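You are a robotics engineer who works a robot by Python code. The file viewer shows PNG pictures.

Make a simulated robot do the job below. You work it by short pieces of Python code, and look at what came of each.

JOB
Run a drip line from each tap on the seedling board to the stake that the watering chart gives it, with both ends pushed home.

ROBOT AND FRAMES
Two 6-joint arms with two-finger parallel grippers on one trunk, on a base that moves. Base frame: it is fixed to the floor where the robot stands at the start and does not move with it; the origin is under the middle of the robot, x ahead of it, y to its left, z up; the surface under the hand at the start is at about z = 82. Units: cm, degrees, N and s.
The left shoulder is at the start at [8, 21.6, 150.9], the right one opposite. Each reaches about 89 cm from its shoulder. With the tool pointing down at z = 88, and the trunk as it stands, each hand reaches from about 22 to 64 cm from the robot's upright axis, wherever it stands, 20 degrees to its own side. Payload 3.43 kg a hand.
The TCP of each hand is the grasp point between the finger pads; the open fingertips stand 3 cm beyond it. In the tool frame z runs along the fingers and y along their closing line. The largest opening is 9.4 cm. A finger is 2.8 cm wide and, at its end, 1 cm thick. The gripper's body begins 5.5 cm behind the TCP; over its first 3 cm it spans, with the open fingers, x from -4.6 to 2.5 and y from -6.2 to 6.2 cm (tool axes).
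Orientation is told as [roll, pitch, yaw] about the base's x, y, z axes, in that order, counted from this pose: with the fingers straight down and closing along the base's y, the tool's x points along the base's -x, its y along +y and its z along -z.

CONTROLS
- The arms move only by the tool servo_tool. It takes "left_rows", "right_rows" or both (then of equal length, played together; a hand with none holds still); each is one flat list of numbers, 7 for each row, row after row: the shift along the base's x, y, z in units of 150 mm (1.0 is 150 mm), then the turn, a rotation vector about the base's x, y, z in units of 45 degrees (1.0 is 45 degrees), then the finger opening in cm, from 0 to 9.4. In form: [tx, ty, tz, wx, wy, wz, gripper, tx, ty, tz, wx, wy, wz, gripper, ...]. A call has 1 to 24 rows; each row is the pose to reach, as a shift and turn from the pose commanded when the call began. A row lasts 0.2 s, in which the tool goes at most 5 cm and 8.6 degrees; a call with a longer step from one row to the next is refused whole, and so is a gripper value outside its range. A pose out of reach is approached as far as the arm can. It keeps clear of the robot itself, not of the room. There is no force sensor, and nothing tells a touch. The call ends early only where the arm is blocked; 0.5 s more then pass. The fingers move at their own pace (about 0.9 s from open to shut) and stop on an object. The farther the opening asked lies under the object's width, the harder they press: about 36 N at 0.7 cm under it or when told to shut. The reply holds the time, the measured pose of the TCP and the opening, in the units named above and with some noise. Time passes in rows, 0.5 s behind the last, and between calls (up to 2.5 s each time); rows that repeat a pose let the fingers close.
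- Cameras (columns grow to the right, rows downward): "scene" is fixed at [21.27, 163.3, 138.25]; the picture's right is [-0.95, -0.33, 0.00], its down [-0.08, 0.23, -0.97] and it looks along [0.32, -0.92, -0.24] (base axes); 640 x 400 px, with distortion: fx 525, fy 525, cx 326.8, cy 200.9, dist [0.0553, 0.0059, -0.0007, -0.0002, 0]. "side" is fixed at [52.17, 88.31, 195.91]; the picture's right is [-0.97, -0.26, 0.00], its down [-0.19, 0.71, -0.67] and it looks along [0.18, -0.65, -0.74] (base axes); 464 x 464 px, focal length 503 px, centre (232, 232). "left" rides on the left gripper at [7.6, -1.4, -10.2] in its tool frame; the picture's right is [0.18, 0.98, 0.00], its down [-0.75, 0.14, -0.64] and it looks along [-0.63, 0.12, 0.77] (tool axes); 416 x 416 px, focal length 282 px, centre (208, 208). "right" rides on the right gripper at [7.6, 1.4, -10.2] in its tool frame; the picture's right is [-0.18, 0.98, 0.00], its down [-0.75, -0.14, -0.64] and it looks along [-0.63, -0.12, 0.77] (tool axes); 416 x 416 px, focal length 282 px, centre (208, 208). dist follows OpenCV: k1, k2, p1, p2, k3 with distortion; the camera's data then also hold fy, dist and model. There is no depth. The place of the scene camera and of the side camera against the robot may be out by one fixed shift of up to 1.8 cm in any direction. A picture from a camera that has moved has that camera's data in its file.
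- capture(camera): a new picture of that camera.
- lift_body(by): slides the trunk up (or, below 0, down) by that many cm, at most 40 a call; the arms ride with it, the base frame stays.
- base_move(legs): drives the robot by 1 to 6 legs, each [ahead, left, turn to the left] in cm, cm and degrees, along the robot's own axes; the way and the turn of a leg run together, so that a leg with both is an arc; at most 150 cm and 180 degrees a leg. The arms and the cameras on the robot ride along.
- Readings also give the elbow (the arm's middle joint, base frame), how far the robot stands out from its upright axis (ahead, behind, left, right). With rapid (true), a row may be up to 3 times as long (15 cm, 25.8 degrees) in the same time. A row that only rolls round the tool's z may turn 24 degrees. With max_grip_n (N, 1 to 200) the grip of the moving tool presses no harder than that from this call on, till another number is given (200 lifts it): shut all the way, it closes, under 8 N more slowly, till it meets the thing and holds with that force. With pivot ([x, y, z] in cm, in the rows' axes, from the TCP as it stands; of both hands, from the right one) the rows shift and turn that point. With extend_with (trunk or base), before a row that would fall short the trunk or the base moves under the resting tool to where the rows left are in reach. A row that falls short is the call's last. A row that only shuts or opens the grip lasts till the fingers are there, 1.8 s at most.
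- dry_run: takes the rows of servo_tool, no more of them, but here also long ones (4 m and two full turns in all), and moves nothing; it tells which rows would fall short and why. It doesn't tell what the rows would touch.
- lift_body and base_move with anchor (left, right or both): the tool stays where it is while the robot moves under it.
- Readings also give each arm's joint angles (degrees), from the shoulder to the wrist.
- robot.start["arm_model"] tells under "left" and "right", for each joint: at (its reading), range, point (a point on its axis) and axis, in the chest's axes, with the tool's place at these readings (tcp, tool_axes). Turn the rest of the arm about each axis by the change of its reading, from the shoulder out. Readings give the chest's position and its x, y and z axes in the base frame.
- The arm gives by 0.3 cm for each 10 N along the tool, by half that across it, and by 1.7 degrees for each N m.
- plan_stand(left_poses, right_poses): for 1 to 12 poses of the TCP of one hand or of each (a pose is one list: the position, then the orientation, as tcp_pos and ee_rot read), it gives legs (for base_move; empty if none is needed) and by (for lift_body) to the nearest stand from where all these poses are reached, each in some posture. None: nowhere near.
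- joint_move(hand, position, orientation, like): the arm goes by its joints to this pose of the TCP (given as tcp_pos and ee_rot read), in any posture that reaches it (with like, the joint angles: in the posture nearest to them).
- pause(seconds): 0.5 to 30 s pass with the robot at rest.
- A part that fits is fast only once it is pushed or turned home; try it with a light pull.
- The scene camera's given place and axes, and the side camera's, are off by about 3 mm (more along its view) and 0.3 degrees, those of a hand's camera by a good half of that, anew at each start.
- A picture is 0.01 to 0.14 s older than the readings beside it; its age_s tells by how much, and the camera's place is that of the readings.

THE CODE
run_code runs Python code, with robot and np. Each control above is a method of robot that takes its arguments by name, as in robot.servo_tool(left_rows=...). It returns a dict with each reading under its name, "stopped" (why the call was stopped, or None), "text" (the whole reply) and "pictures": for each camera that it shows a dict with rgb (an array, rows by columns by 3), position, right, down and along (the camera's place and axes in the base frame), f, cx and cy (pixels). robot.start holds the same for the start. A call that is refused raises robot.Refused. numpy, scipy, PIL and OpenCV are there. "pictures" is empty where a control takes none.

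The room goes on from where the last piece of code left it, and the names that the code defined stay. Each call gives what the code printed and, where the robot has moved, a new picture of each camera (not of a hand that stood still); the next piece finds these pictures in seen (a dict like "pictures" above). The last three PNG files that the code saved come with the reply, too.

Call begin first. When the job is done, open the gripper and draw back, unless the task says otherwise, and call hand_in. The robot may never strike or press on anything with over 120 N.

Request:
begin()

```text
The code runs in /workdir/runs/start0.
clock: 0.0
left_tcp_pos: [56.43, 20.79, 105.68]
left_ee_rot: [-0.1, 0.0, 0.0]
left_finger_gap: 9.38
left_joint angles: [-0.8, 22.5, 0.0, 87.8, 0.0, -110.3, 0.8]
left_elbow: [25.48, 21.34, 118.74]
right_tcp_pos: [49.09, -20.39, 105.68]
right_ee_rot: [0.0, -0.1, 0.0]
right_finger_gap: 9.41
right_joint angles: [-1.6, 11.3, 0.0, 104.0, 0.0, -115.2, 1.6]
right_elbow: [18.51, -21.1, 115.86]
trunk travel left (down, up): [-84.0, 0.0]
robot x, y, heading: [-0.16, -0.06, 0.1]
stands out: [61.0, 33.2, 30.5, 30.4]
chest position: [0.01, 0.02, 150.71]
chest axes: [[1.0, 0.0, -0.0002], [0.0, 1.0, 0.0], [0.0002, 0.0, 1.0]]
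at 0 s; pictures: scene, right, left, side
```

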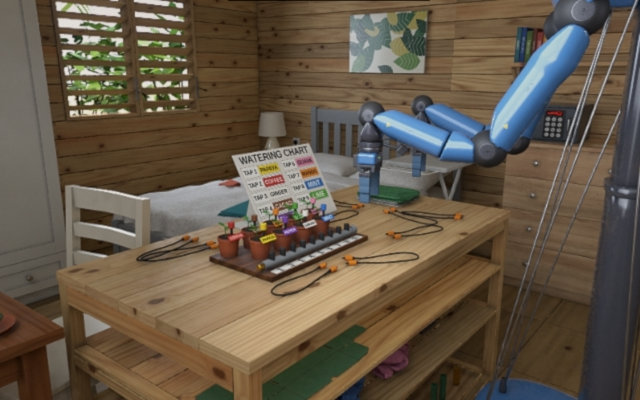

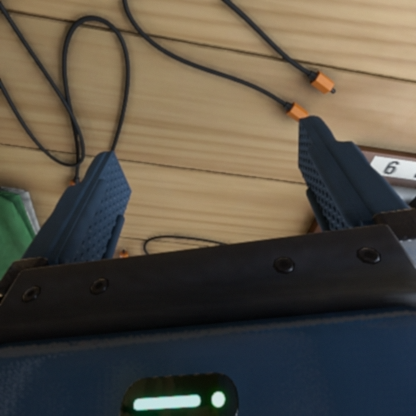

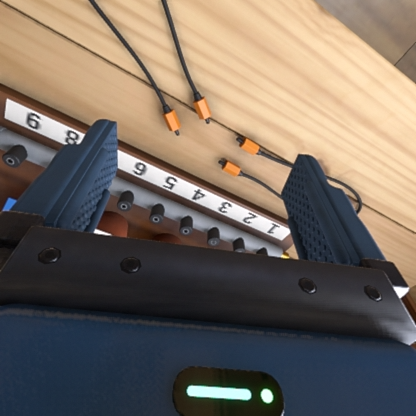

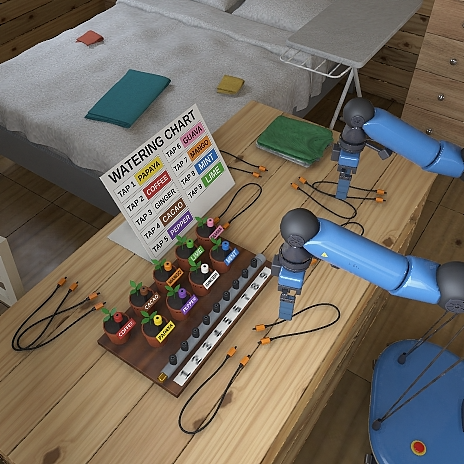

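```python
import json
from PIL import Image
print(robot.start.keys())
print(robot.start['text'])
print(robot.start['arm_model'])
P=robot.start['pictures']
for k,v in P.items():
    print(k,{a:b for a,b in v.items() if a!='rgb'})
def up(pic,box,s,name):
    im=Image.fromarray(pic['rgb'] if isinstance(pic,dict) else pic)
    if box: im=im.crop(box)
    im=im.resize((int(im.width*s),int(im.height*s)),Image.LANCZOS); im.save(name)
up(P['side'],(80,90,300,410),4,'a.png')
up(P['scene'],(120,130,480,310),4,'b.png')
up(P['side'],None,2.5,'c.png')
```

```text
dict_keys(['stopped', 'text', 'clock', 'left_tcp_pos', 'left_ee_rot', 'left_finger_gap', 'left_joint angles', 'left_elbow', 'right_tcp_pos', 'right_ee_rot', 'right_finger_gap', 'right_joint angles', 'right_elbow', 'trunk travel left (down, up)', 'robot x, y, heading', 'stands out', 'chest position', 'chest axes', 'pictures', 'arm_model'])
clock: 0.0
left_tcp_pos: [56.43, 20.79, 105.68]
left_ee_rot: [-0.1, 0.0, 0.0]
left_finger_gap: 9.38
left_joint angles: [-0.8, 22.5, 0.0, 87.8, 0.0, -110.3, 0.8]
left_elbow: [25.48, 21.34, 118.74]
right_tcp_pos: [49.09, -20.39, 105.68]
right_ee_rot: [0.0, -0.1, 0.0]
right_finger_gap: 9.41
right_joint angles: [-1.6, 11.3, 0.0, 104.0, 0.0, -115.2, 1.6]
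right_elbow: [18.51, -21.1, 115.86]
trunk travel left (down, up): [-84.0, 0.0]
robot x, y, heading: [-0.16, -0.06, 0.1]
stands out: [61.0, 33.2, 30.5, 30.4]
chest position: [0.01, 0.02, 150.71]
chest axes: [[1.0, 0.0, -0.0002], [0.0, 1.0, 0.0], [0.0002, 0.0, 1.0]]
{'left': {'at': [-0.84, 22.48, 0.0, 87.85, 0.0, -110.33, 0.84], 'range': [[-107.0, 107.0], [-66.0, 124.0], [0.0, 0.0], [2.0, 147.0], [-164.0, 164.0], [-115.0, 115.0], [-172.0, 172.0]], 'point': [[7.96, 21.56, 10.21], [7.96, 21.56, 0.02], [12.12, 21.5, -10.02], [25.25, 21.31, -32.05], [36.06, 21.15, -31.98], [56.31, 20.85, -24.48], [56.31, 20.85, -31.48]], 'axis': [[-0.0002, 0.0, 1.0], [-0.0146, -0.9999, 0.0], [0.0, 0.0, 0.0], [-0.0146, -0.9999, 0.0], [-0.9375, 0.0137, -0.3476], [-0.0146, -0.9999, -0.0001], [-0.0003, 0.0, 1.0]], 'slides': [False, False, False, False, False, False, False], 'tcp': [56.31, 20.86, -44.98], 'tool_axes': [[-1.0, 0.0, -0.0003], [0.0, 1.0, 0.0], [0.0003, 0.0, -1.0]]}, 'right': {'at': [-1.61, 11.26, 0.0, 104.04, 0.0, -115.16, 1.61], 'range': [[-107.0, 107.0], [-66.0, 124.0], [0.0, 0.0], [2.0, 147.0], [-164.0, 164.0], [-115.0, 115.0], [-172.0, 172.0]], 'point': [[7.96, -21.56, 10.21], [7.96, -21.56, 0.02], [10.09, -21.5, -10.64], [18.68, -21.26, -34.8], [29.44, -20.96, -33.8], [48.95, -20.41, -24.56], [48.97, -20.41, -31.56]], 'axis': [[0.0002, 0.0, -1.0], [0.028, -0.9996, 0.0], [0.0, 0.0, 0.0], [0.028, -0.9996, 0.0], [0.9036, 0.0253, 0.4277], [0.028, -0.9996, 0.0], [0.0027, 0.0, -1.0]], 'slides': [False, False, False, False, False, False, False], 'tcp': [49.01, -20.41, -45.06], 'tool_axes': [[-1.0, 0.0, -0.0027], [0.0, 1.0, 0.0], [0.0027, 0.0, -1.0]]}}
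scene {'position': array([ 21.27, 163.3 , 138.25]), 'right': array([-0.9455, -0.3257,  0.    ]), 'down': array([-0.0786,  0.2283, -0.9704]), 'along': array([ 0.3161, -0.9175, -0.2414]), 'f': 525.0, 'cx': 326.8, 'cy': 200.9, 'fy': 525.0, 'dist': array([ 0.0553,  0.0059, -0.0007, -0.0002,  0.    ]), 'model': 'radial', 'age_s': 0.083}
right {'position': array([ 41.29, -18.99, 115.86]), 'right': array([1.822e-01, 9.833e-01, 2.000e-04]), 'down': array([ 0.7524, -0.1396,  0.6437]), 'along': array([ 0.633 , -0.1172, -0.7653]), 'f': 282.5, 'cx': 208.0, 'cy': 208.0, 'age_s': 0.077}
left {'position': array([ 48.76,  19.43, 116.15]), 'right': array([-1.842e-01,  9.829e-01,  3.000e-04]), 'down': array([0.7532, 0.141 , 0.6425]), 'along': array([ 0.6315,  0.1185, -0.7663]), 'f': 282.5, 'cx': 208.0, 'cy': 208.0, 'age_s': 0.089}
side {'position': array([ 52.17,  88.31, 195.91]), 'right': array([-0.9657, -0.2597,  0.    ]), 'down': array([-0.1917,  0.7129, -0.6746]), 'along': array([ 0.1752, -0.6514, -0.7382]), 'f': 503.1, 'cx': 232.0, 'cy': 232.0, 'age_s': 0.095}
at 0 s; pictures: a.png, b.png, c.png
```

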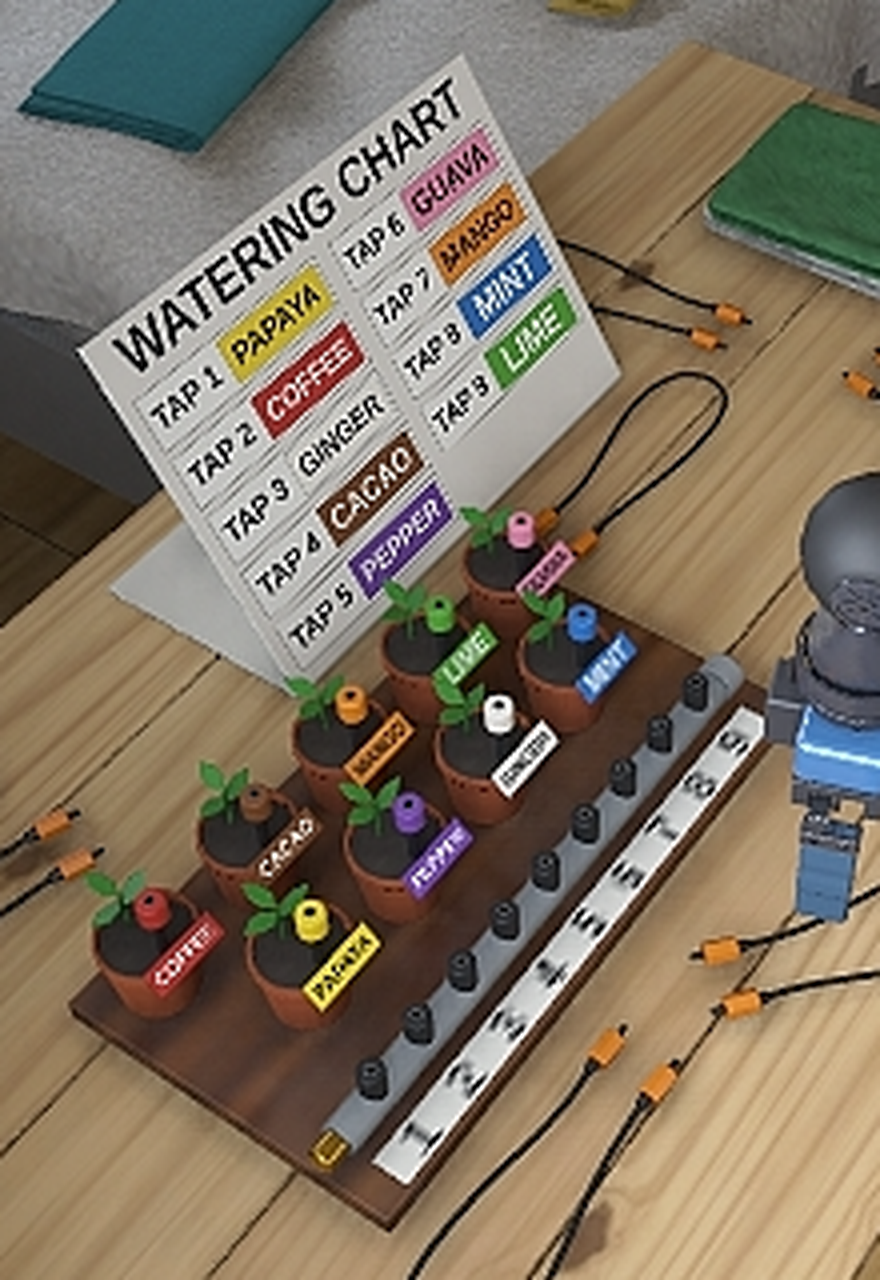

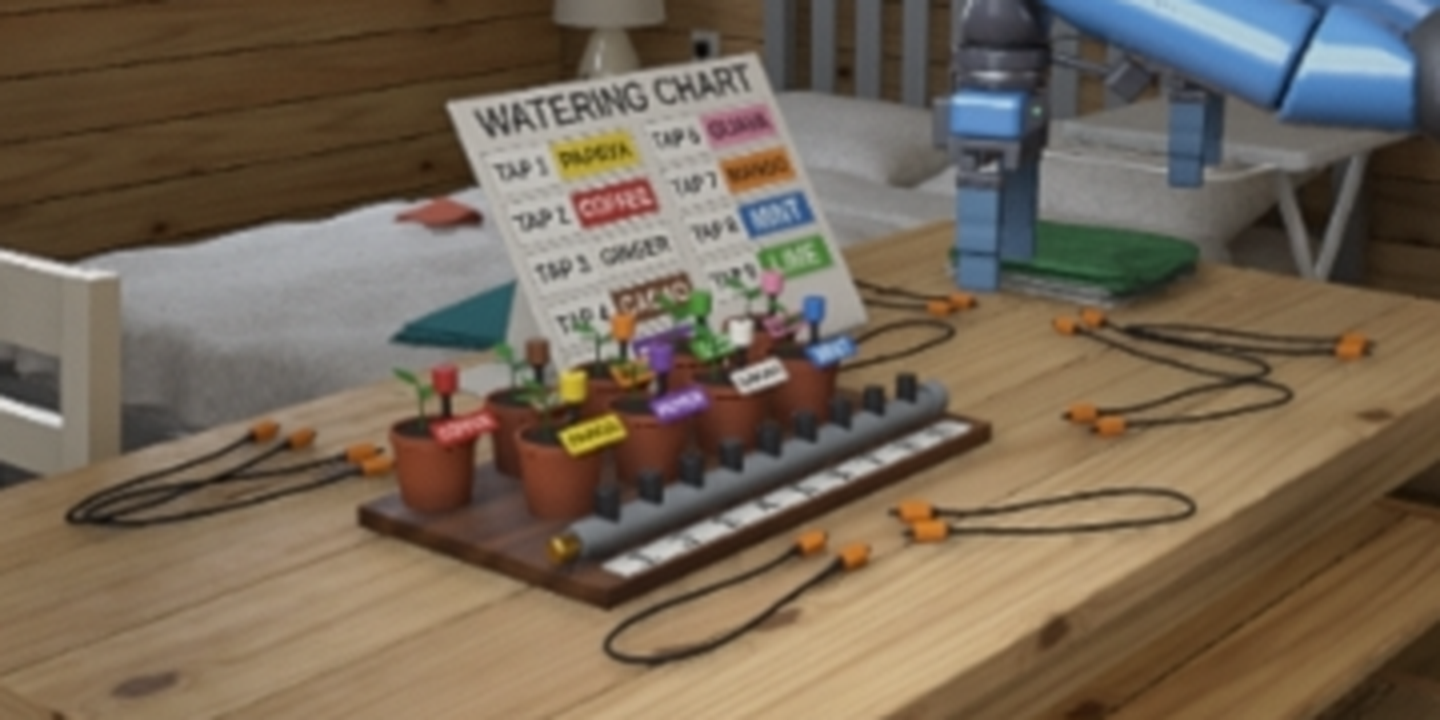

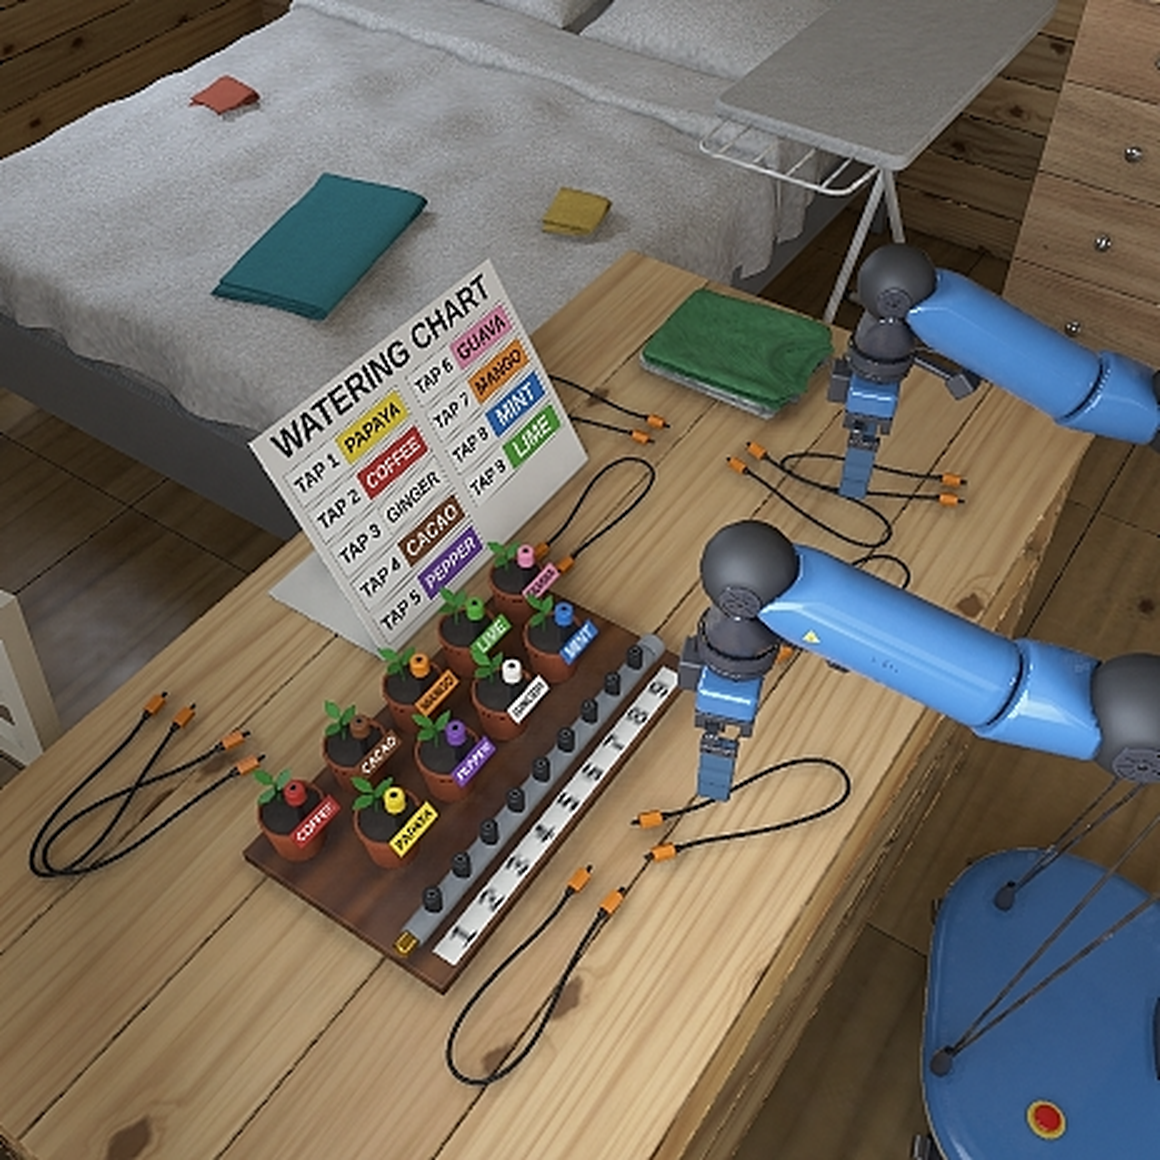

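```python
import cv2
from scipy.spatial.transform import Rotation as Rot
from scipy.optimize import least_squares
np.set_printoptions(precision=2,suppress=True,linewidth=160)
def ray(pic,u,v):
    x=(u-pic['cx'])/pic['f']; y=(v-pic['cy'])/pic.get('fy',pic['f'])
    if 'dist' in pic:
        K=np.array([[pic['f'],0,pic['cx']],[0,pic['fy'],pic['cy']],[0,0,1.]])
        x,y=cv2.undistortPoints(np.array([[[u,v]]],float),K,np.array(pic['dist']))[0,0]
    d=np.array(pic['right'])*x+np.array(pic['down'])*y+np.array(pic['along'])
    return np.array(pic['position'],float),d/np.linalg.norm(d)
def onz(pic,u,v,z):
    o,d=ray(pic,u,v); return o+d*(z-o[2])/d[2]
def proj(pic,p):
    q=np.array(p,float)-pic['position']
    x=q@pic['right']/(q@pic['along']); y=q@pic['down']/(q@pic['along'])
    if 'dist' in pic:
        k1,k2,p1,p2,k3=pic['dist']; r2=x*x+y*y; k=1+k1*r2+k2*r2*r2
        x,y=x*k+2*p1*x*y+p2*(r2+2*x*x), y*k+p1*(r2+2*y*y)+2*p2*x*y
    return np.stack([pic['cx']+pic['f']*x,pic['cy']+pic['f']*y],-1)
def tri(obs):
    A=np.zeros((3,3));b=np.zeros(3)
    for pic,u,v in obs:
        o,d=ray(pic,u,v);M=np.eye(3)-np.outer(d,d);A+=M;b+=M@o
    p=np.linalg.solve(A,b)
    return p,[np.round(proj(pic,p)-[u,v],1) for pic,u,v in obs]
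A=lambda u,v:(P['side'],80+u/4,90+v/4)
B=lambda u,v:(P['scene'],120+u/4,130+v/4)
pts={'tap1':((372,1072),(607,488)),'tap9':((696,682),(906,375)),'coffee':((152,899),(445,367)),'papaya':((311,911),(573,374)),'pepper':((408,803),(661,346)),'ginger':((499,705),(740,320)),'mint':((582,614),(813,298)),'guava':((520,521),(771,273)),'lime':((440,605),(700,292)),'mango':((350,695),(623,315)),'cacao':((255,793),(537,341)),
'chartTL':((78,350),(447,102)),'chartTR':((463,55),(755,54)),'chartBR':((621,375),(866,322)),'boardFL':((390,1215),(608,588)),'boardBL':((72,1012),(360,508)),'plugA':((607,1046),(812,543)),'plugB':((720,950),(915,512))}
for k,(a,b) in pts.items(): print(k,*tri([A(*a),B(*b)]))
for k,uv in {'L1a':(155,705),'L1b':(183,716),'L2a':(233,740),'L2b':(248,765),'L3a':(580,880),'L3b':(612,902),'L4a':(650,819),'L4b':(662,852),'L5':(785,652),'L6a':(738,465),'L6b':(757,451),'L7a':(953,481),'L7b':(950,498),'L8a':(540,550),'L8b':(565,565),'L9a':(657,421),'L9b':(641,437),'tablecorner':(635,252),'tfr':(1095,410),'tfront':(800,940),'tback':(0,810),'chartfoot':(270,595)}.items():
    print(k,onz(P['side'],uv[0]/2.5,uv[1]/2.5,82.6))
up(P['left'],None,2.5,'a.png');up(P['right'],None,2.5,'b.png')
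```

```text
tap1 [80.95 36.21 88.75] [array([-1.8,  0.3]), array([ 1.4, -0. ])]
tap9 [69.35  2.55 88.75] [array([-1.3,  0.2]), array([ 1. , -0.1])]
coffee [95.67 32.01 95.  ] [array([-2. ,  0.3]), array([1.6, 0.1])]
papaya [86.27 30.26 94.9 ] [array([-1.7,  0.2]), array([1.3, 0. ])]
pepper [83.21 21.42 94.96] [array([-1.3,  0.2]), array([ 1., -0.])]
ginger [80.08 12.76 95.11] [array([-1.5,  0.2]), array([ 1.1, -0.1])]
mint [77.05  3.89 95.03] [array([-1.4,  0.2]), array([ 1.1, -0.1])]
guava [83.48 -3.28 95.  ] [array([-1.2,  0.1]), array([ 1. , -0.1])]
lime [86.38  5.73 95.2 ] [array([-1.5,  0.2]), array([ 1.2, -0.1])]
mango [89.52 14.45 95.11] [array([-1.3,  0.2]), array([ 1., -0.])]
cacao [92.67 23.19 94.95] [array([-1.8,  0.2]), array([1.4, 0. ])]
chartTL [111.15   2.54 109.37] [array([-1.6,  0.1]), array([1.2, 0.1])]
chartTR [ 97.4  -36.15 109.28] [array([-1.1,  0.1]), array([ 0.8, -0.1])]
chartBR [ 83.95 -32.18  83.24] [array([-1.5,  0.2]), array([ 1.2, -0.1])]
boardFL [78.14 42.31 84.  ] [array([-1.9,  0.3]), array([ 1.6, -0. ])]
boardBL [101.59  35.07  84.42] [array([-1.7,  0.3]), array([1.4, 0.1])]
plugA [68.76 27.95 83.19] [array([-1.2,  0.2]), array([ 1. , -0.1])]
plugB [63.51 19.42 83.25] [array([-1.2,  0.1]), array([ 1. , -0.1])]
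L1a [120.06  18.97  82.6 ]
L1b [116.33  19.53  82.6 ]
L2a [109.54  21.06  82.6 ]
L2b [106.55  23.63  82.6 ]
L3a [68.49 27.65 82.6 ]
L3b [64.8  29.16 82.6 ]
L4a [63.29 18.94 82.6 ]
L4b [61.24 22.41 82.6 ]
L5 [53.17 -6.93 82.6 ]
L6a [ 64.13 -37.17  82.6 ]
L6b [ 62.16 -40.59  82.6 ]
L7a [ 36.28 -41.44  82.6 ]
L7b [ 36.44 -38.07  82.6 ]
L8a [ 85.2  -15.28  82.6 ]
L8b [ 81.5  -13.62  82.6 ]
L9a [ 76.52 -43.14  82.6 ]
L9b [ 77.89 -39.31  82.6 ]
tablecorner [ 89.04 -82.71  82.6 ]
tfr [ 18.14 -61.26  82.6 ]
tfront [46.26 28.35 82.6 ]
tback [129.17  35.54  82.6 ]
chartfoot [114.57   0.41  82.6 ]
at 0 s; pictures: a.png, b.png
```

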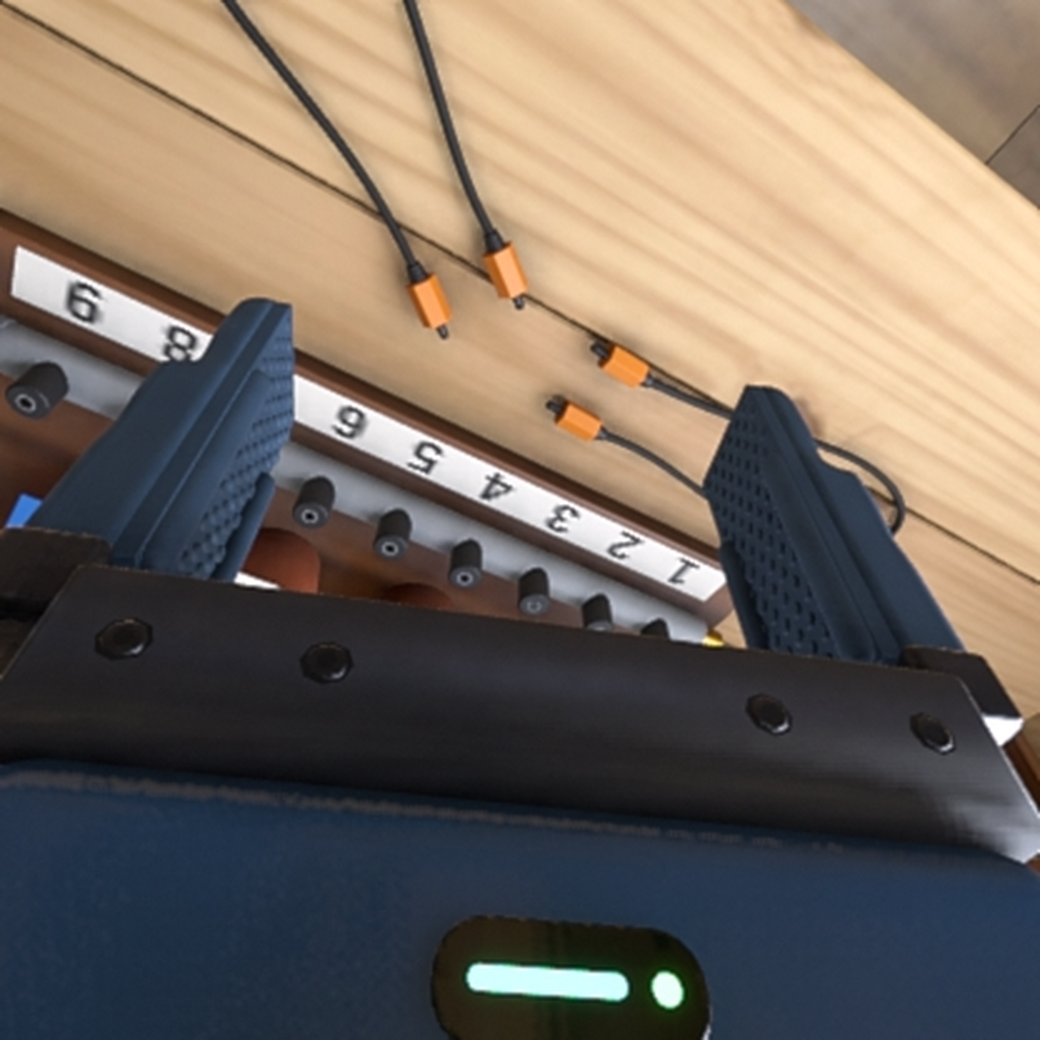

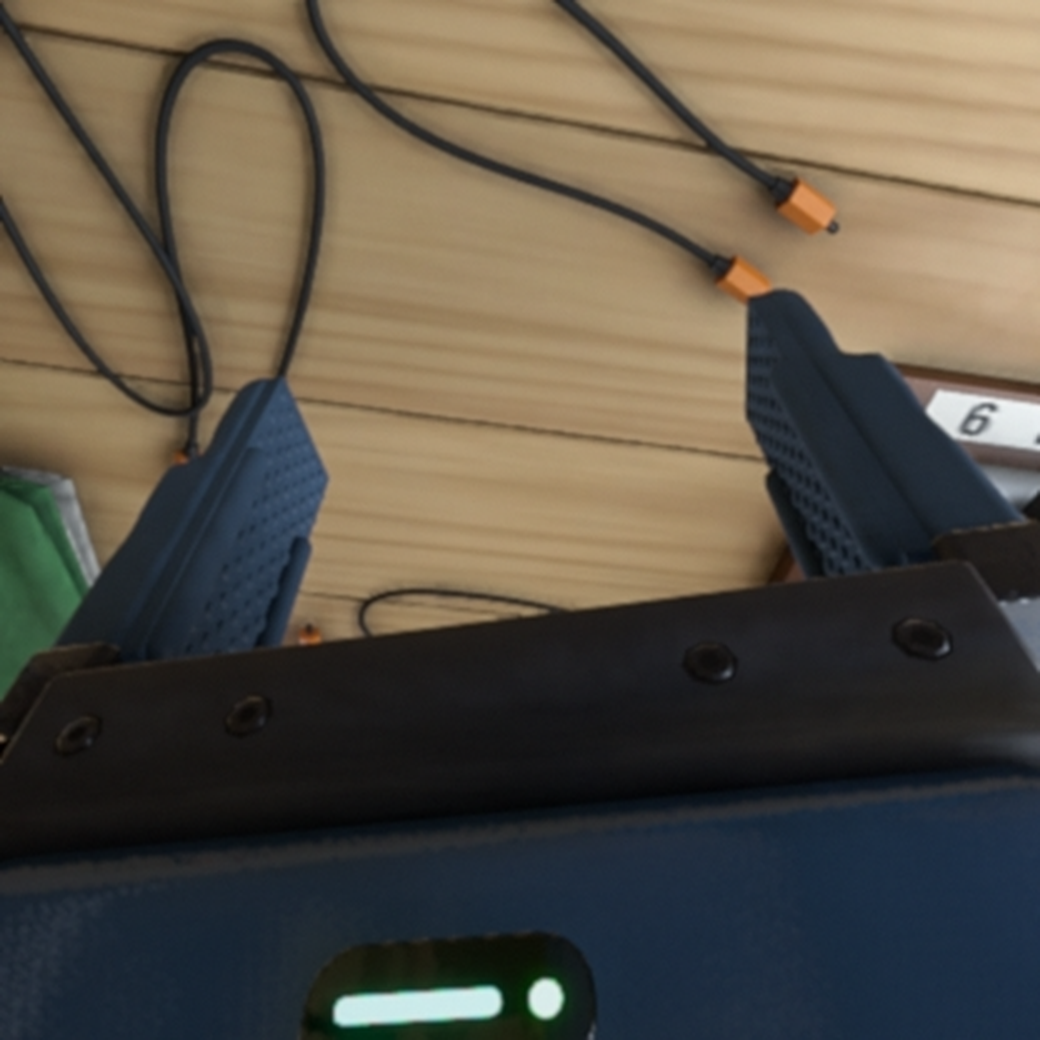

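```python
lib=r'''
import numpy as np, cv2, pickle
from PIL import Image, ImageDraw
from scipy.spatial.transform import Rotation as Rot
from scipy.optimize import least_squares
R0=np.diag([-1.,1,-1])
AM=robot.start['arm_model']
def e2R(e): return Rot.from_euler('xyz',e,degrees=True).as_matrix()@R0
def R2e(R): return Rot.from_matrix(R@R0.T).as_euler('xyz',degrees=True)
def rv(ax,deg):
    ax=np.array(ax,float); return Rot.from_rotvec(ax/np.linalg.norm(ax)*np.radians(deg)).as_matrix()
def unit(v): v=np.array(v,float); return v/np.linalg.norm(v)
def ang(Ra,Rb): return np.degrees(Rot.from_matrix(Ra@Rb.T).magnitude())
def chest(st=None):
    st=st or S
    Rc=Rot.from_matrix(np.array(st['chest axes']).T).as_matrix()
    return np.array(st['chest position'],float),Rc
def fkc(h,q,full=False):
    m=AM[h]; R=np.eye(3); t=np.zeros(3); pts=[]
    for i in range(7):
        p=np.array(m['point'][i]); pts.append(R@p+t)
        if i==2: continue
        Ri=rv(m['axis'][i],q[i]-m['at'][i]); t=R@(p-Ri@p)+t; R=R@Ri
    Rt=R@Rot.from_matrix(np.array(m['tool_axes']).T).as_matrix(); pt=R@np.array(m['tcp'])+t
    return (pt,Rt,np.array(pts)) if full else (pt,Rt)
def fk(h,q,ch=None,full=False):
    c,Rc=ch or chest(); r=fkc(h,q,True)
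    return (c+Rc@r[0],Rc@r[1],c+r[2]@Rc.T) if full else (c+Rc@r[0],Rc@r[1])
def wrap(a): return (a+180)%360-180
def ik(h,p,R,ch=None):
    """all solutions: (q,margin); elbow-down"""
    c,Rc=ch or chest(); m=AM[h]
    p=Rc.T@(np.array(p)-c); R=Rc.T@R
    w=p-20.5*R[:,2]; sh=np.array(m['point'][1]); el=np.array(m['point'][3]); w0=np.array(m['point'][5])
    d=w-sh; az=np.degrees(np.arctan2(d[1],d[0])); sg=np.sign(m['axis'][0][2])
    q1=sg*az; r=np.hypot(d[0],d[1]); z=d[2]
    a=el-sh; b=w0-el; L1=np.linalg.norm(a); L2=np.linalg.norm(b)
    a0=np.degrees(np.arctan2(a[2],np.hypot(*a[:2]))); b0=np.degrees(np.arctan2(b[2],np.hypot(*b[:2])))
    D=np.hypot(r,z); ce=(D*D-L1*L1-L2*L2)/(2*L1*L2)
    if abs(ce)>1: return []
    e=np.degrees(np.arccos(ce)); a1=np.degrees(np.arctan2(z,r)-np.arctan2(L2*np.sin(np.radians(e)),L1+L2*ce))
    q2=m['at'][1]+a1-a0; q4=m['at'][3]+e-(b0-a0)
    R3=rv(m['axis'][0],q1-m['at'][0])@rv(m['axis'][1],q2-m['at'][1])@rv(m['axis'][3],q4-m['at'][3])
    f=R3@unit(m['axis'][4]); y=R3@unit(m['axis'][5]); fw=f*np.sign(m['axis'][4][0])
    out=[]; tz=R[:,2]; cr=np.cross(fw,tz); s=np.linalg.norm(cr)
    for k in (1,-1):
        q6=k*np.degrees(np.arctan2(s,fw@tz)); y2=k*cr/max(s,1e-9)
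        q5=np.degrees(np.arctan2(np.cross(y,y2)@f,y@y2))
        q=np.array([q1,q2,0,q4,q5,q6,m['at'][6]])
        Rw=R3@rv(m['axis'][4],q5-m['at'][4])@rv(m['axis'][5],q6-m['at'][5])
        ax=Rw@unit(m['axis'][6]); x0=Rw@np.array(m['tool_axes'][0])
        q[6]=wrap(q[6]+np.degrees(np.arctan2(np.cross(x0,R[:,0])@ax,x0@R[:,0])))
        rg=np.array(m['range']); mg=np.minimum(q-rg[:,0],rg[:,1]-q); mg[2]=99
        out.append((q,mg.min()))
    return sorted(out,key=lambda t:-t[1])
def tilt(az,t,roll=0):
    """tool z tilted t deg from straight down toward azimuth az; roll 0: camera on the low/back side"""
    return rv([0,0,1],az)@rv([0,1,0],-t)@R0@rv([0,0,1],roll)
def upd(r):
    global S
    S={**S,**{k:v for k,v in r.items() if k!='pictures'}}
    return r
def meas(h): return np.array(S[h+'_tcp_pos'],float),e2R(S[h+'_ee_rot'])
def sync(h=None):
    for k in ([h] if h else ['left','right']): CMD[k]=meas(k)
def status():
    for h in ('left','right'):
        p,R=meas(h); print(h,p,np.array(S[h+'_ee_rot']),'gap',S[h+'_finger_gap'],'q',np.array(S[h+'_joint angles']),'err',p-CMD[h][0],round(ang(R,CMD[h][1]),2))
    print('chest',S['chest position'],'base',S['robot x, y, heading'],'t',S['clock'])
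def interp(a,b,step,astep,n=None):
    w=Rot.from_matrix(b[1]@a[1].T).as_rotvec()
    n=n or max(1,int(np.ceil(max(np.linalg.norm(b[0]-a[0])/step,np.degrees(np.linalg.norm(w))/astep))))
    return [(a[0]+(b[0]-a[0])*i/n,Rot.from_rotvec(w*i/n).as_matrix()@a[1]) for i in range(1,n+1)]
def rows_of(h,poses,g):
    p0,Rr=CMD[h]; out=[]
    for p,R in poses: out+=list((p-p0)/15)+list(Rot.from_matrix(R@Rr.T).as_rotvec()/(np.pi/4))+[g]
    return [float(x) for x in out]
class Stop(Exception): pass
def play(paths,**kw):
    n=len(next(iter(paths.values())))
    for i in range(0,n,20):
        a={h+'_rows':rows_of(h,ps[i:i+20],GR[h]) for h,ps in paths.items()}
        r=upd(robot.servo_tool(**a,**kw))
        for h,ps in paths.items(): CMD[h]=ps[i:i+20][-1]
        bad=[h for h in paths if np.linalg.norm(meas(h)[0]-CMD[h][0])>1.2 or ang(meas(h)[1],CMD[h][1])>4]
        if r['stopped'] or bad:
            print('STOPPED',r['stopped'],bad); print(r['text'])
            for h in paths: sync(h)
            raise Stop()
    return r
def move(h,p=None,R=None,d=None,step=3.,astep=7.,**kw):
    a=CMD[h]; p=a[0] if p is None else np.array(p,float); R=a[1] if R is None else R
    if d is not None: p=p+np.array(d,float)
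    return play({h:interp(a,(p,R),step,astep)},**kw)
def grip(h,g,n=2,**kw):
    GR[h]=g; r=play({h:[CMD[h]]*n},**kw); return r[h+'_finger_gap']
def jmove(h,p,R,like=None):
    kw={} if like is None else {'like':[float(x) for x in like]}
    r=upd(robot.joint_move(hand=h,position=[float(x) for x in p],orientation=[float(x) for x in R2e(R)],**kw))
    CMD[h]=(np.array(p,float),R)
    if r['stopped']: print(r['text']); sync(h); raise Stop()
    return r
def snap(cam):
    r=upd(robot.capture(camera=cam)); pic=dict(r['pictures'][cam]); pic['cam']=cam
    if cam in CMD: pic['tcp']=meas(cam); pic['cmd']=CMD[cam]
    pic['S']=dict(S); pic['CMD']=dict(CMD)
    return pic
'''
open('lib.py','w').write(lib); exec(lib)
S={k:v for k,v in robot.start.items() if k!='pictures'}; CMD={}; GR={'left':9.4,'right':9.4}; sync()
for h in CMD: print(fk(h,S[h+'_joint angles'])[0], ik(h,*CMD[h]))
q=np.array([20,30,0,60,40,-50,70.])
for h in CMD: print(ik(h,*fk(h,q)))
YAW=-19.0
Dv=np.array([np.cos(np.radians(YAW)),np.sin(np.radians(YAW)),0]); Lv=np.array([-Dv[1],Dv[0],0]); Z=np.array([0,0,1.])
def T(p): return np.array([p@Dv,p@Lv,p[2]])
def W(d,l,z): return d*Dv+l*Lv+z*Z
for k,uv in {'FL':(240,366),'BL':(57,270),'FR':(510,211),'chair1':(66,186),'chair2':(150,199)}.items(): print(k,T(onz(P['scene'],*uv,82.3)))
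for k,uv in {'loop1':(32,860),'loop2':(45,872),'L1a':(155,705),'L1b':(183,716),'L2a':(233,740),'L2b':(248,765),'mid':(125,790),'chartfoot':(270,595),'cloth':(640,360),'cloth2':(780,415)}.items(): print(k,T(onz(P['side'],uv[0]/2.5,uv[1]/2.5,82.6)))
for z in (10,20,30): print('basefront',z,onz(P['side'],925/2.5,1030/2.5,z),onz(P['side'],945/2.5,890/2.5,z))
for k,uv in {'redtable':(25,400),'leg':(252,399),'frleg':(495,350)}.items(): print(k,T(onz(P['scene'],*uv,0)))
print('redtable top',[T(onz(P['scene'],64,330,z)) for z in (45,60,75)])
print(robot.capture(camera='left').keys())
```

```text
[ 56.33  20.91 105.71] [(array([  -0.89,   22.65,    0.  ,   87.52,    0.11, -110.16,    0.93]), np.float64(4.83669663279322)), (array([  -0.89,   22.65,    0.  ,   87.52, -179.89,  110.16, -179.07]), np.float64(-15.8880558884087))]
[ 49.02 -20.4  105.65] [(array([  -1.6 ,   11.43,    0.  ,  103.89,   -0.  , -115.23,    1.6 ]), np.float64(-0.22503982929315214)), (array([  -1.6 ,   11.43,    0.  ,  103.89,  180.  ,  115.23, -178.4 ]), np.float64(-15.996268567946203))]
[(array([ 19.99,  29.98,   0.  ,  60.03,  39.99, -49.99,  70.02]), np.float64(58.03168431803468)), (array([  19.99,   29.98,    0.  ,   60.03, -140.01,   49.99, -109.98]), np.float64(23.993369287560967))]
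[(array([ 20.01,  30.  ,   0.  ,  59.99,  40.  , -50.01,  69.99]), np.float64(57.9944093733896)), (array([  20.01,   30.  ,    0.  ,   59.99, -140.  ,   50.01, -110.01]), np.float64(24.001540851183904))]
FL [36.86 99.28 82.3 ]
BL [115.75  96.09  82.3 ]
FR [ 36.14 -48.34  82.3 ]
chair1 [224.71  39.14  82.3 ]
chair2 [169.54  29.85  82.3 ]
loop1 [103.06  77.69  82.6 ]
loop2 [100.88  77.86  82.6 ]
L1a [107.34  57.02  82.6 ]
L1b [103.63  56.34  82.6 ]
L2a [96.72 55.58 82.6 ]
L2b [93.05 57.04 82.6 ]
mid [101.61  66.63  82.6 ]
chartfoot [108.19  37.69  82.6 ]
cloth [ 95.58 -26.05  82.6 ]
cloth2 [ 72.93 -26.51  82.6 ]
basefront 10 [22.13 -0.43 10.  ] [ 20.87 -24.96  10.  ]
basefront 20 [23.75  4.34 20.  ] [ 22.55 -18.86  20.  ]
basefront 30 [25.36  9.12 30.  ] [ 24.23 -12.77  30.  ]
redtable [193.53  80.93   0.  ]
leg [116.33  22.66   0.  ]
frleg [ 49.09 -82.26   0.  ]
redtable top [array([152.84,  79.97,  45.  ]), array([122.94,  93.06,  60.  ]), array([ 93.04, 106.14,  75.  ])]
dict_keys(['stopped', 'text', 'taken', 'pictures'])
at 0 s; pictures: none, as the robot has not moved
```

```python
def best(h,p,R,ch=None):
    s=ik(h,p,R,ch); return s[0][1] if s else -99
for hz in (150,135,120):
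    ch=(W(6,40,hz),rv(Z,YAW))
    print('trunk',hz)
    for h,l in (('left',55),('left',35)):
      for d in (45,55,70):
        print(h,d,l,[ (az,int(best(h,W(d,l,85),tilt(YAW+az,45,180),ch))) for az in range(-180,180,30)])
    for nm,pp in (('tap',(63,50,92)),('front',(70,50,98)),('back',(78,50,98))):
        print(nm,[(az,int(best('left',W(*pp),tilt(YAW+az,45,0),ch))) for az in range(-120,121,30)])
```

```text
trunk 150
left 45 55 [(-180, 15), (-150, 13), (-120, 17), (-90, 29), (-60, 50), (-30, 44), (0, 37), (30, 51), (60, 32), (90, 19), (120, 13), (150, 16)]
left 55 55 [(-180, -99), (-150, -99), (-120, -99), (-90, 35), (-60, 53), (-30, 47), (0, 20), (30, 62), (60, 41), (90, -99), (120, -99), (150, -99)]
left 70 55 [(-180, -99), (-150, -99), (-120, -99), (-90, -99), (-60, -99), (-30, 36), (0, 16), (30, 21), (60, -99), (90, -99), (120, -99), (150, -99)]
left 45 35 [(-180, -99), (-150, -99), (-120, 35), (-90, 53), (-60, 45), (-30, 25), (0, 48), (30, 39), (60, 19), (90, -99), (120, -99), (150, -99)]
left 55 35 [(-180, -99), (-150, -99), (-120, -99), (-90, 39), (-60, 57), (-30, 1), (0, 56), (30, 32), (60, -99), (90, -99), (120, -99), (150, -99)]
left 70 35 [(-180, -99), (-150, -99), (-120, -99), (-90, -99), (-60, -99), (-30, -99), (0, -99), (30, -99), (60, -99), (90, -99), (120, -99), (150, -99)]
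tap [(-120, -99), (-90, 34), (-60, 51), (-30, 67), (0, 66), (30, 54), (60, 36), (90, -99), (120, -99)]
front [(-120, -99), (-90, 29), (-60, 47), (-30, 64), (0, 66), (30, 51), (60, 36), (90, -99), (120, -99)]
back [(-120, -99), (-90, -99), (-60, 21), (-30, 52), (0, 55), (30, 38), (60, -99), (90, -99), (120, -99)]
trunk 135
left 45 55 [(-180, -22), (-150, -17), (-120, -6), (-90, 9), (-60, 31), (-30, 25), (0, 19), (30, 30), (60, 13), (90, -4), (120, -15), (150, -21)]
left 55 55 [(-180, -9), (-150, -8), (-120, 0), (-90, 13), (-60, 32), (-30, 28), (0, 9), (30, 41), (60, 20), (90, 3), (120, -6), (150, -9)]
left 70 55 [(-180, -99), (-150, -99), (-120, -99), (-90, 28), (-60, 40), (-30, 29), (0, 3), (30, 46), (60, 33), (90, -99), (120, -99), (150, -99)]
left 45 35 [(-180, -8), (-150, -1), (-120, 13), (-90, 33), (-60, 26), (-30, 11), (0, 40), (30, 18), (60, 2), (90, -7), (120, -10), (150, -10)]
left 55 35 [(-180, -99), (-150, 8), (-120, 15), (-90, 32), (-60, 34), (-30, -2), (0, 42), (30, 28), (60, 13), (90, 10), (120, -99), (150, -99)]
left 70 35 [(-180, -99), (-150, -99), (-120, -99), (-90, 29), (-60, 46), (-30, 0), (0, 34), (30, 43), (60, -99), (90, -99), (120, -99), (150, -99)]
tap [(-120, 0), (-90, 13), (-60, 30), (-30, 39), (0, 39), (30, 32), (60, 15), (90, 1), (120, -1)]
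front [(-120, 4), (-90, 12), (-60, 27), (-30, 39), (0, 41), (30, 30), (60, 15), (90, 4), (120, -99)]
back [(-120, -99), (-90, 23), (-60, 34), (-30, 45), (0, 47), (30, 38), (60, 27), (90, -99), (120, -99)]
trunk 120
left 45 55 [(-180, -47), (-150, -38), (-120, -24), (-90, -8), (-60, 9), (-30, 1), (0, 0), (30, 7), (60, -5), (90, -21), (120, -35), (150, -46)]
left 55 55 [(-180, -37), (-150, -31), (-120, -19), (-90, -4), (-60, 12), (-30, 15), (0, 3), (30, 19), (60, 2), (90, -13), (120, -26), (150, -35)]
left 70 55 [(-180, -99), (-150, -99), (-120, 0), (-90, 7), (-60, 21), (-30, 18), (0, 0), (30, 29), (60, 14), (90, 2), (120, -99), (150, -99)]
left 45 35 [(-180, -31), (-150, -19), (-120, -3), (-90, 13), (-60, 14), (-30, 5), (0, 18), (30, 1), (60, -14), (90, -28), (120, -37), (150, -38)]
left 55 35 [(-180, -21), (-150, -14), (-120, -1), (-90, 13), (-60, 22), (-30, -4), (0, 26), (30, 10), (60, -4), (90, -16), (120, -22), (150, -22)]
left 70 35 [(-180, -99), (-150, -99), (-120, 15), (-90, 21), (-60, 31), (-30, -2), (0, 21), (30, 26), (60, 15), (90, -99), (120, -99), (150, -99)]
tap [(-120, -15), (-90, -2), (-60, 11), (-30, 20), (0, 21), (30, 12), (60, 0), (90, -14), (120, -25)]
front [(-120, -12), (-90, -1), (-60, 9), (-30, 16), (0, 17), (30, 11), (60, 1), (90, -10), (120, -13)]
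back [(-120, -99), (-90, 8), (-60, 18), (-30, 25), (0, 26), (30, 20), (60, 11), (90, -99), (120, -99)]
at 0 s; pictures: none, as the robot has not moved
```

```python
def bmove(legs,**kw):
    r=upd(robot.base_move(legs=[[float(x) for x in l] for l in legs],**kw)); sync()
    if r['stopped']: print(r['text'])
    b=S['robot x, y, heading']; print('base',b,T(np.array([b[0],b[1],0])))
    return r
def lift(by,**kw):
    r=upd(robot.lift_body(by=float(by),**kw)); sync()
    if r['stopped']: print(r['text'])
    return r
r=bmove([[0,0,-19],[4,40,0]]); print(r['text'])
```

```text
base [16.68, 36.8, -18.8] [ 3.79 40.23  0.  ]
clock: 4.2
left_tcp_pos: [76.69, 38.38, 105.79]
left_ee_rot: [0.0, 0.0, -18.7]
left_finger_gap: 9.38
left_joint angles: [-0.8, 22.5, 0.0, 87.9, 0.0, -110.4, 0.8]
left_elbow: [47.15, 48.84, 118.85]
right_tcp_pos: [56.37, 1.77, 105.72]
right_ee_rot: [-0.2, -0.1, -18.8]
right_finger_gap: 9.41
right_joint angles: [-1.6, 11.3, 0.0, 104.0, 0.0, -115.2, 1.6]
right_elbow: [27.47, 10.61, 116.22]
trunk travel left (down, up): [-84.0, 0.0]
robot x, y, heading: [16.68, 36.8, -18.8]
stands out: [61.0, 38.9, 35.4, 34.9]
chest position: [16.6, 36.99, 150.83]
chest axes: [[0.9464, -0.323, -0.0004], [0.323, 0.9464, -0.0014], [0.0009, 0.0012, 1.0]]
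at 4 s; pictures: scene, right, left, side
```

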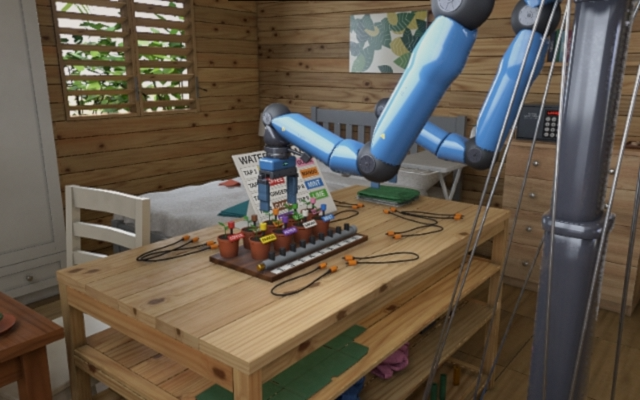

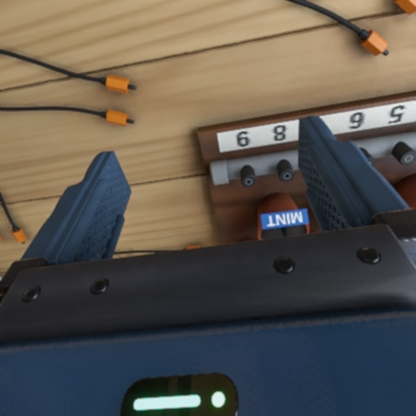

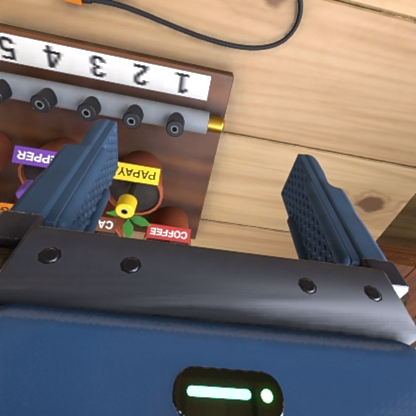

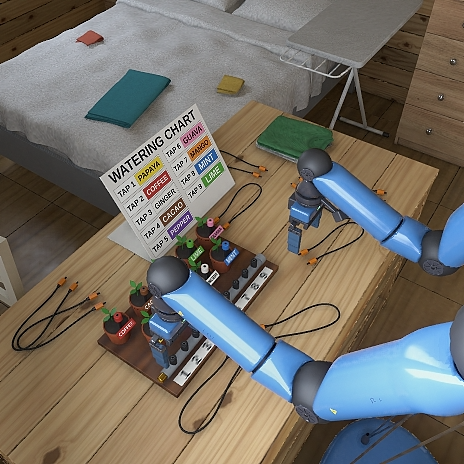

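```python
def chk(h,p,R,n=12,verbose=True):
    """check straight path keeps the same branch and margins"""
    q=np.array(S[h+'_joint angles'],float); worst=99; big=0
    for pp,RR in interp(CMD[h],(np.array(p,float),R),2,4):
        s=ik(h,pp,RR)
        if not s: return -99,None,None
        q2,m=min(s,key=lambda t:np.abs(wrap(t[0]-q)).sum()); big=max(big,np.abs(q2-q).max()); q=q2; worst=min(worst,m)
    return round(worst,1),round(big,1),q
def smove(h,p=None,R=None,d=None,**kw):
    a=CMD[h]; p=a[0] if p is None else np.array(p,float); R=a[1] if R is None else R
    if d is not None: p=p+np.array(d,float)
    w,b,q=chk(h,p,R)
    if w<-0.5 or b>40: raise Exception(f'bad path {w} {b} {q}')
    return move(h,p,R,**kw)
def sheet(ims,name,cols=2,s=2):
    ims=[Image.fromarray(i['rgb']) if isinstance(i,dict) else (Image.fromarray(i) if isinstance(i,np.ndarray) else i) for i in ims]
    ims=[i.resize((int(i.width*s),int(i.height*s)),Image.BICUBIC) if s!=1 else i for i in ims]
    w=max(i.width for i in ims);hh=max(i.height for i in ims); rows=(len(ims)+cols-1)//cols
    o=Image.new('RGB',(w*cols,hh*rows))
    for k,i in enumerate(ims): o.paste(i,((k%cols)*w,(k//cols)*hh))
    o.save(name)
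SV={'left':[],'right':[]}
for (d,l,z,az,t) in [(66,56,103,0,0),(73,56,104,0,0),(73,47,104,0,0),(66,46,103,0,0),(70,46,104,-40,0),(70,52,104,-80,0)]:
    smove('left',W(d,l,z),tilt(YAW+az,t)); upd(robot.pause(seconds=0.5)); SV['left'].append(snap('left'))
status()
sheet(SV['left'][:4],'a.png'); sheet(SV['left'][4:],'b.png')
```

```text
left [ 82.97  26.41 104.01] [ -0.1   0.  -99.2] gap 9.38 q [ -9.7  42.5   0.   50.4   0.  -93.1 -70.6] err [-0.15  0.03  0.01] 0.22
right [ 56.41   1.58 105.72] [ -0.1  -0.1 -18.9] gap 9.41 q [  -1.6   11.3    0.   104.     0.  -115.2    1.6] err [ 0.04 -0.19  0.  ] 0.14
chest [16.57, 36.72, 150.84] base [16.67, 36.79, -18.9] t 16.0
at 16 s; pictures: scene, left, side, a.png, b.png
```

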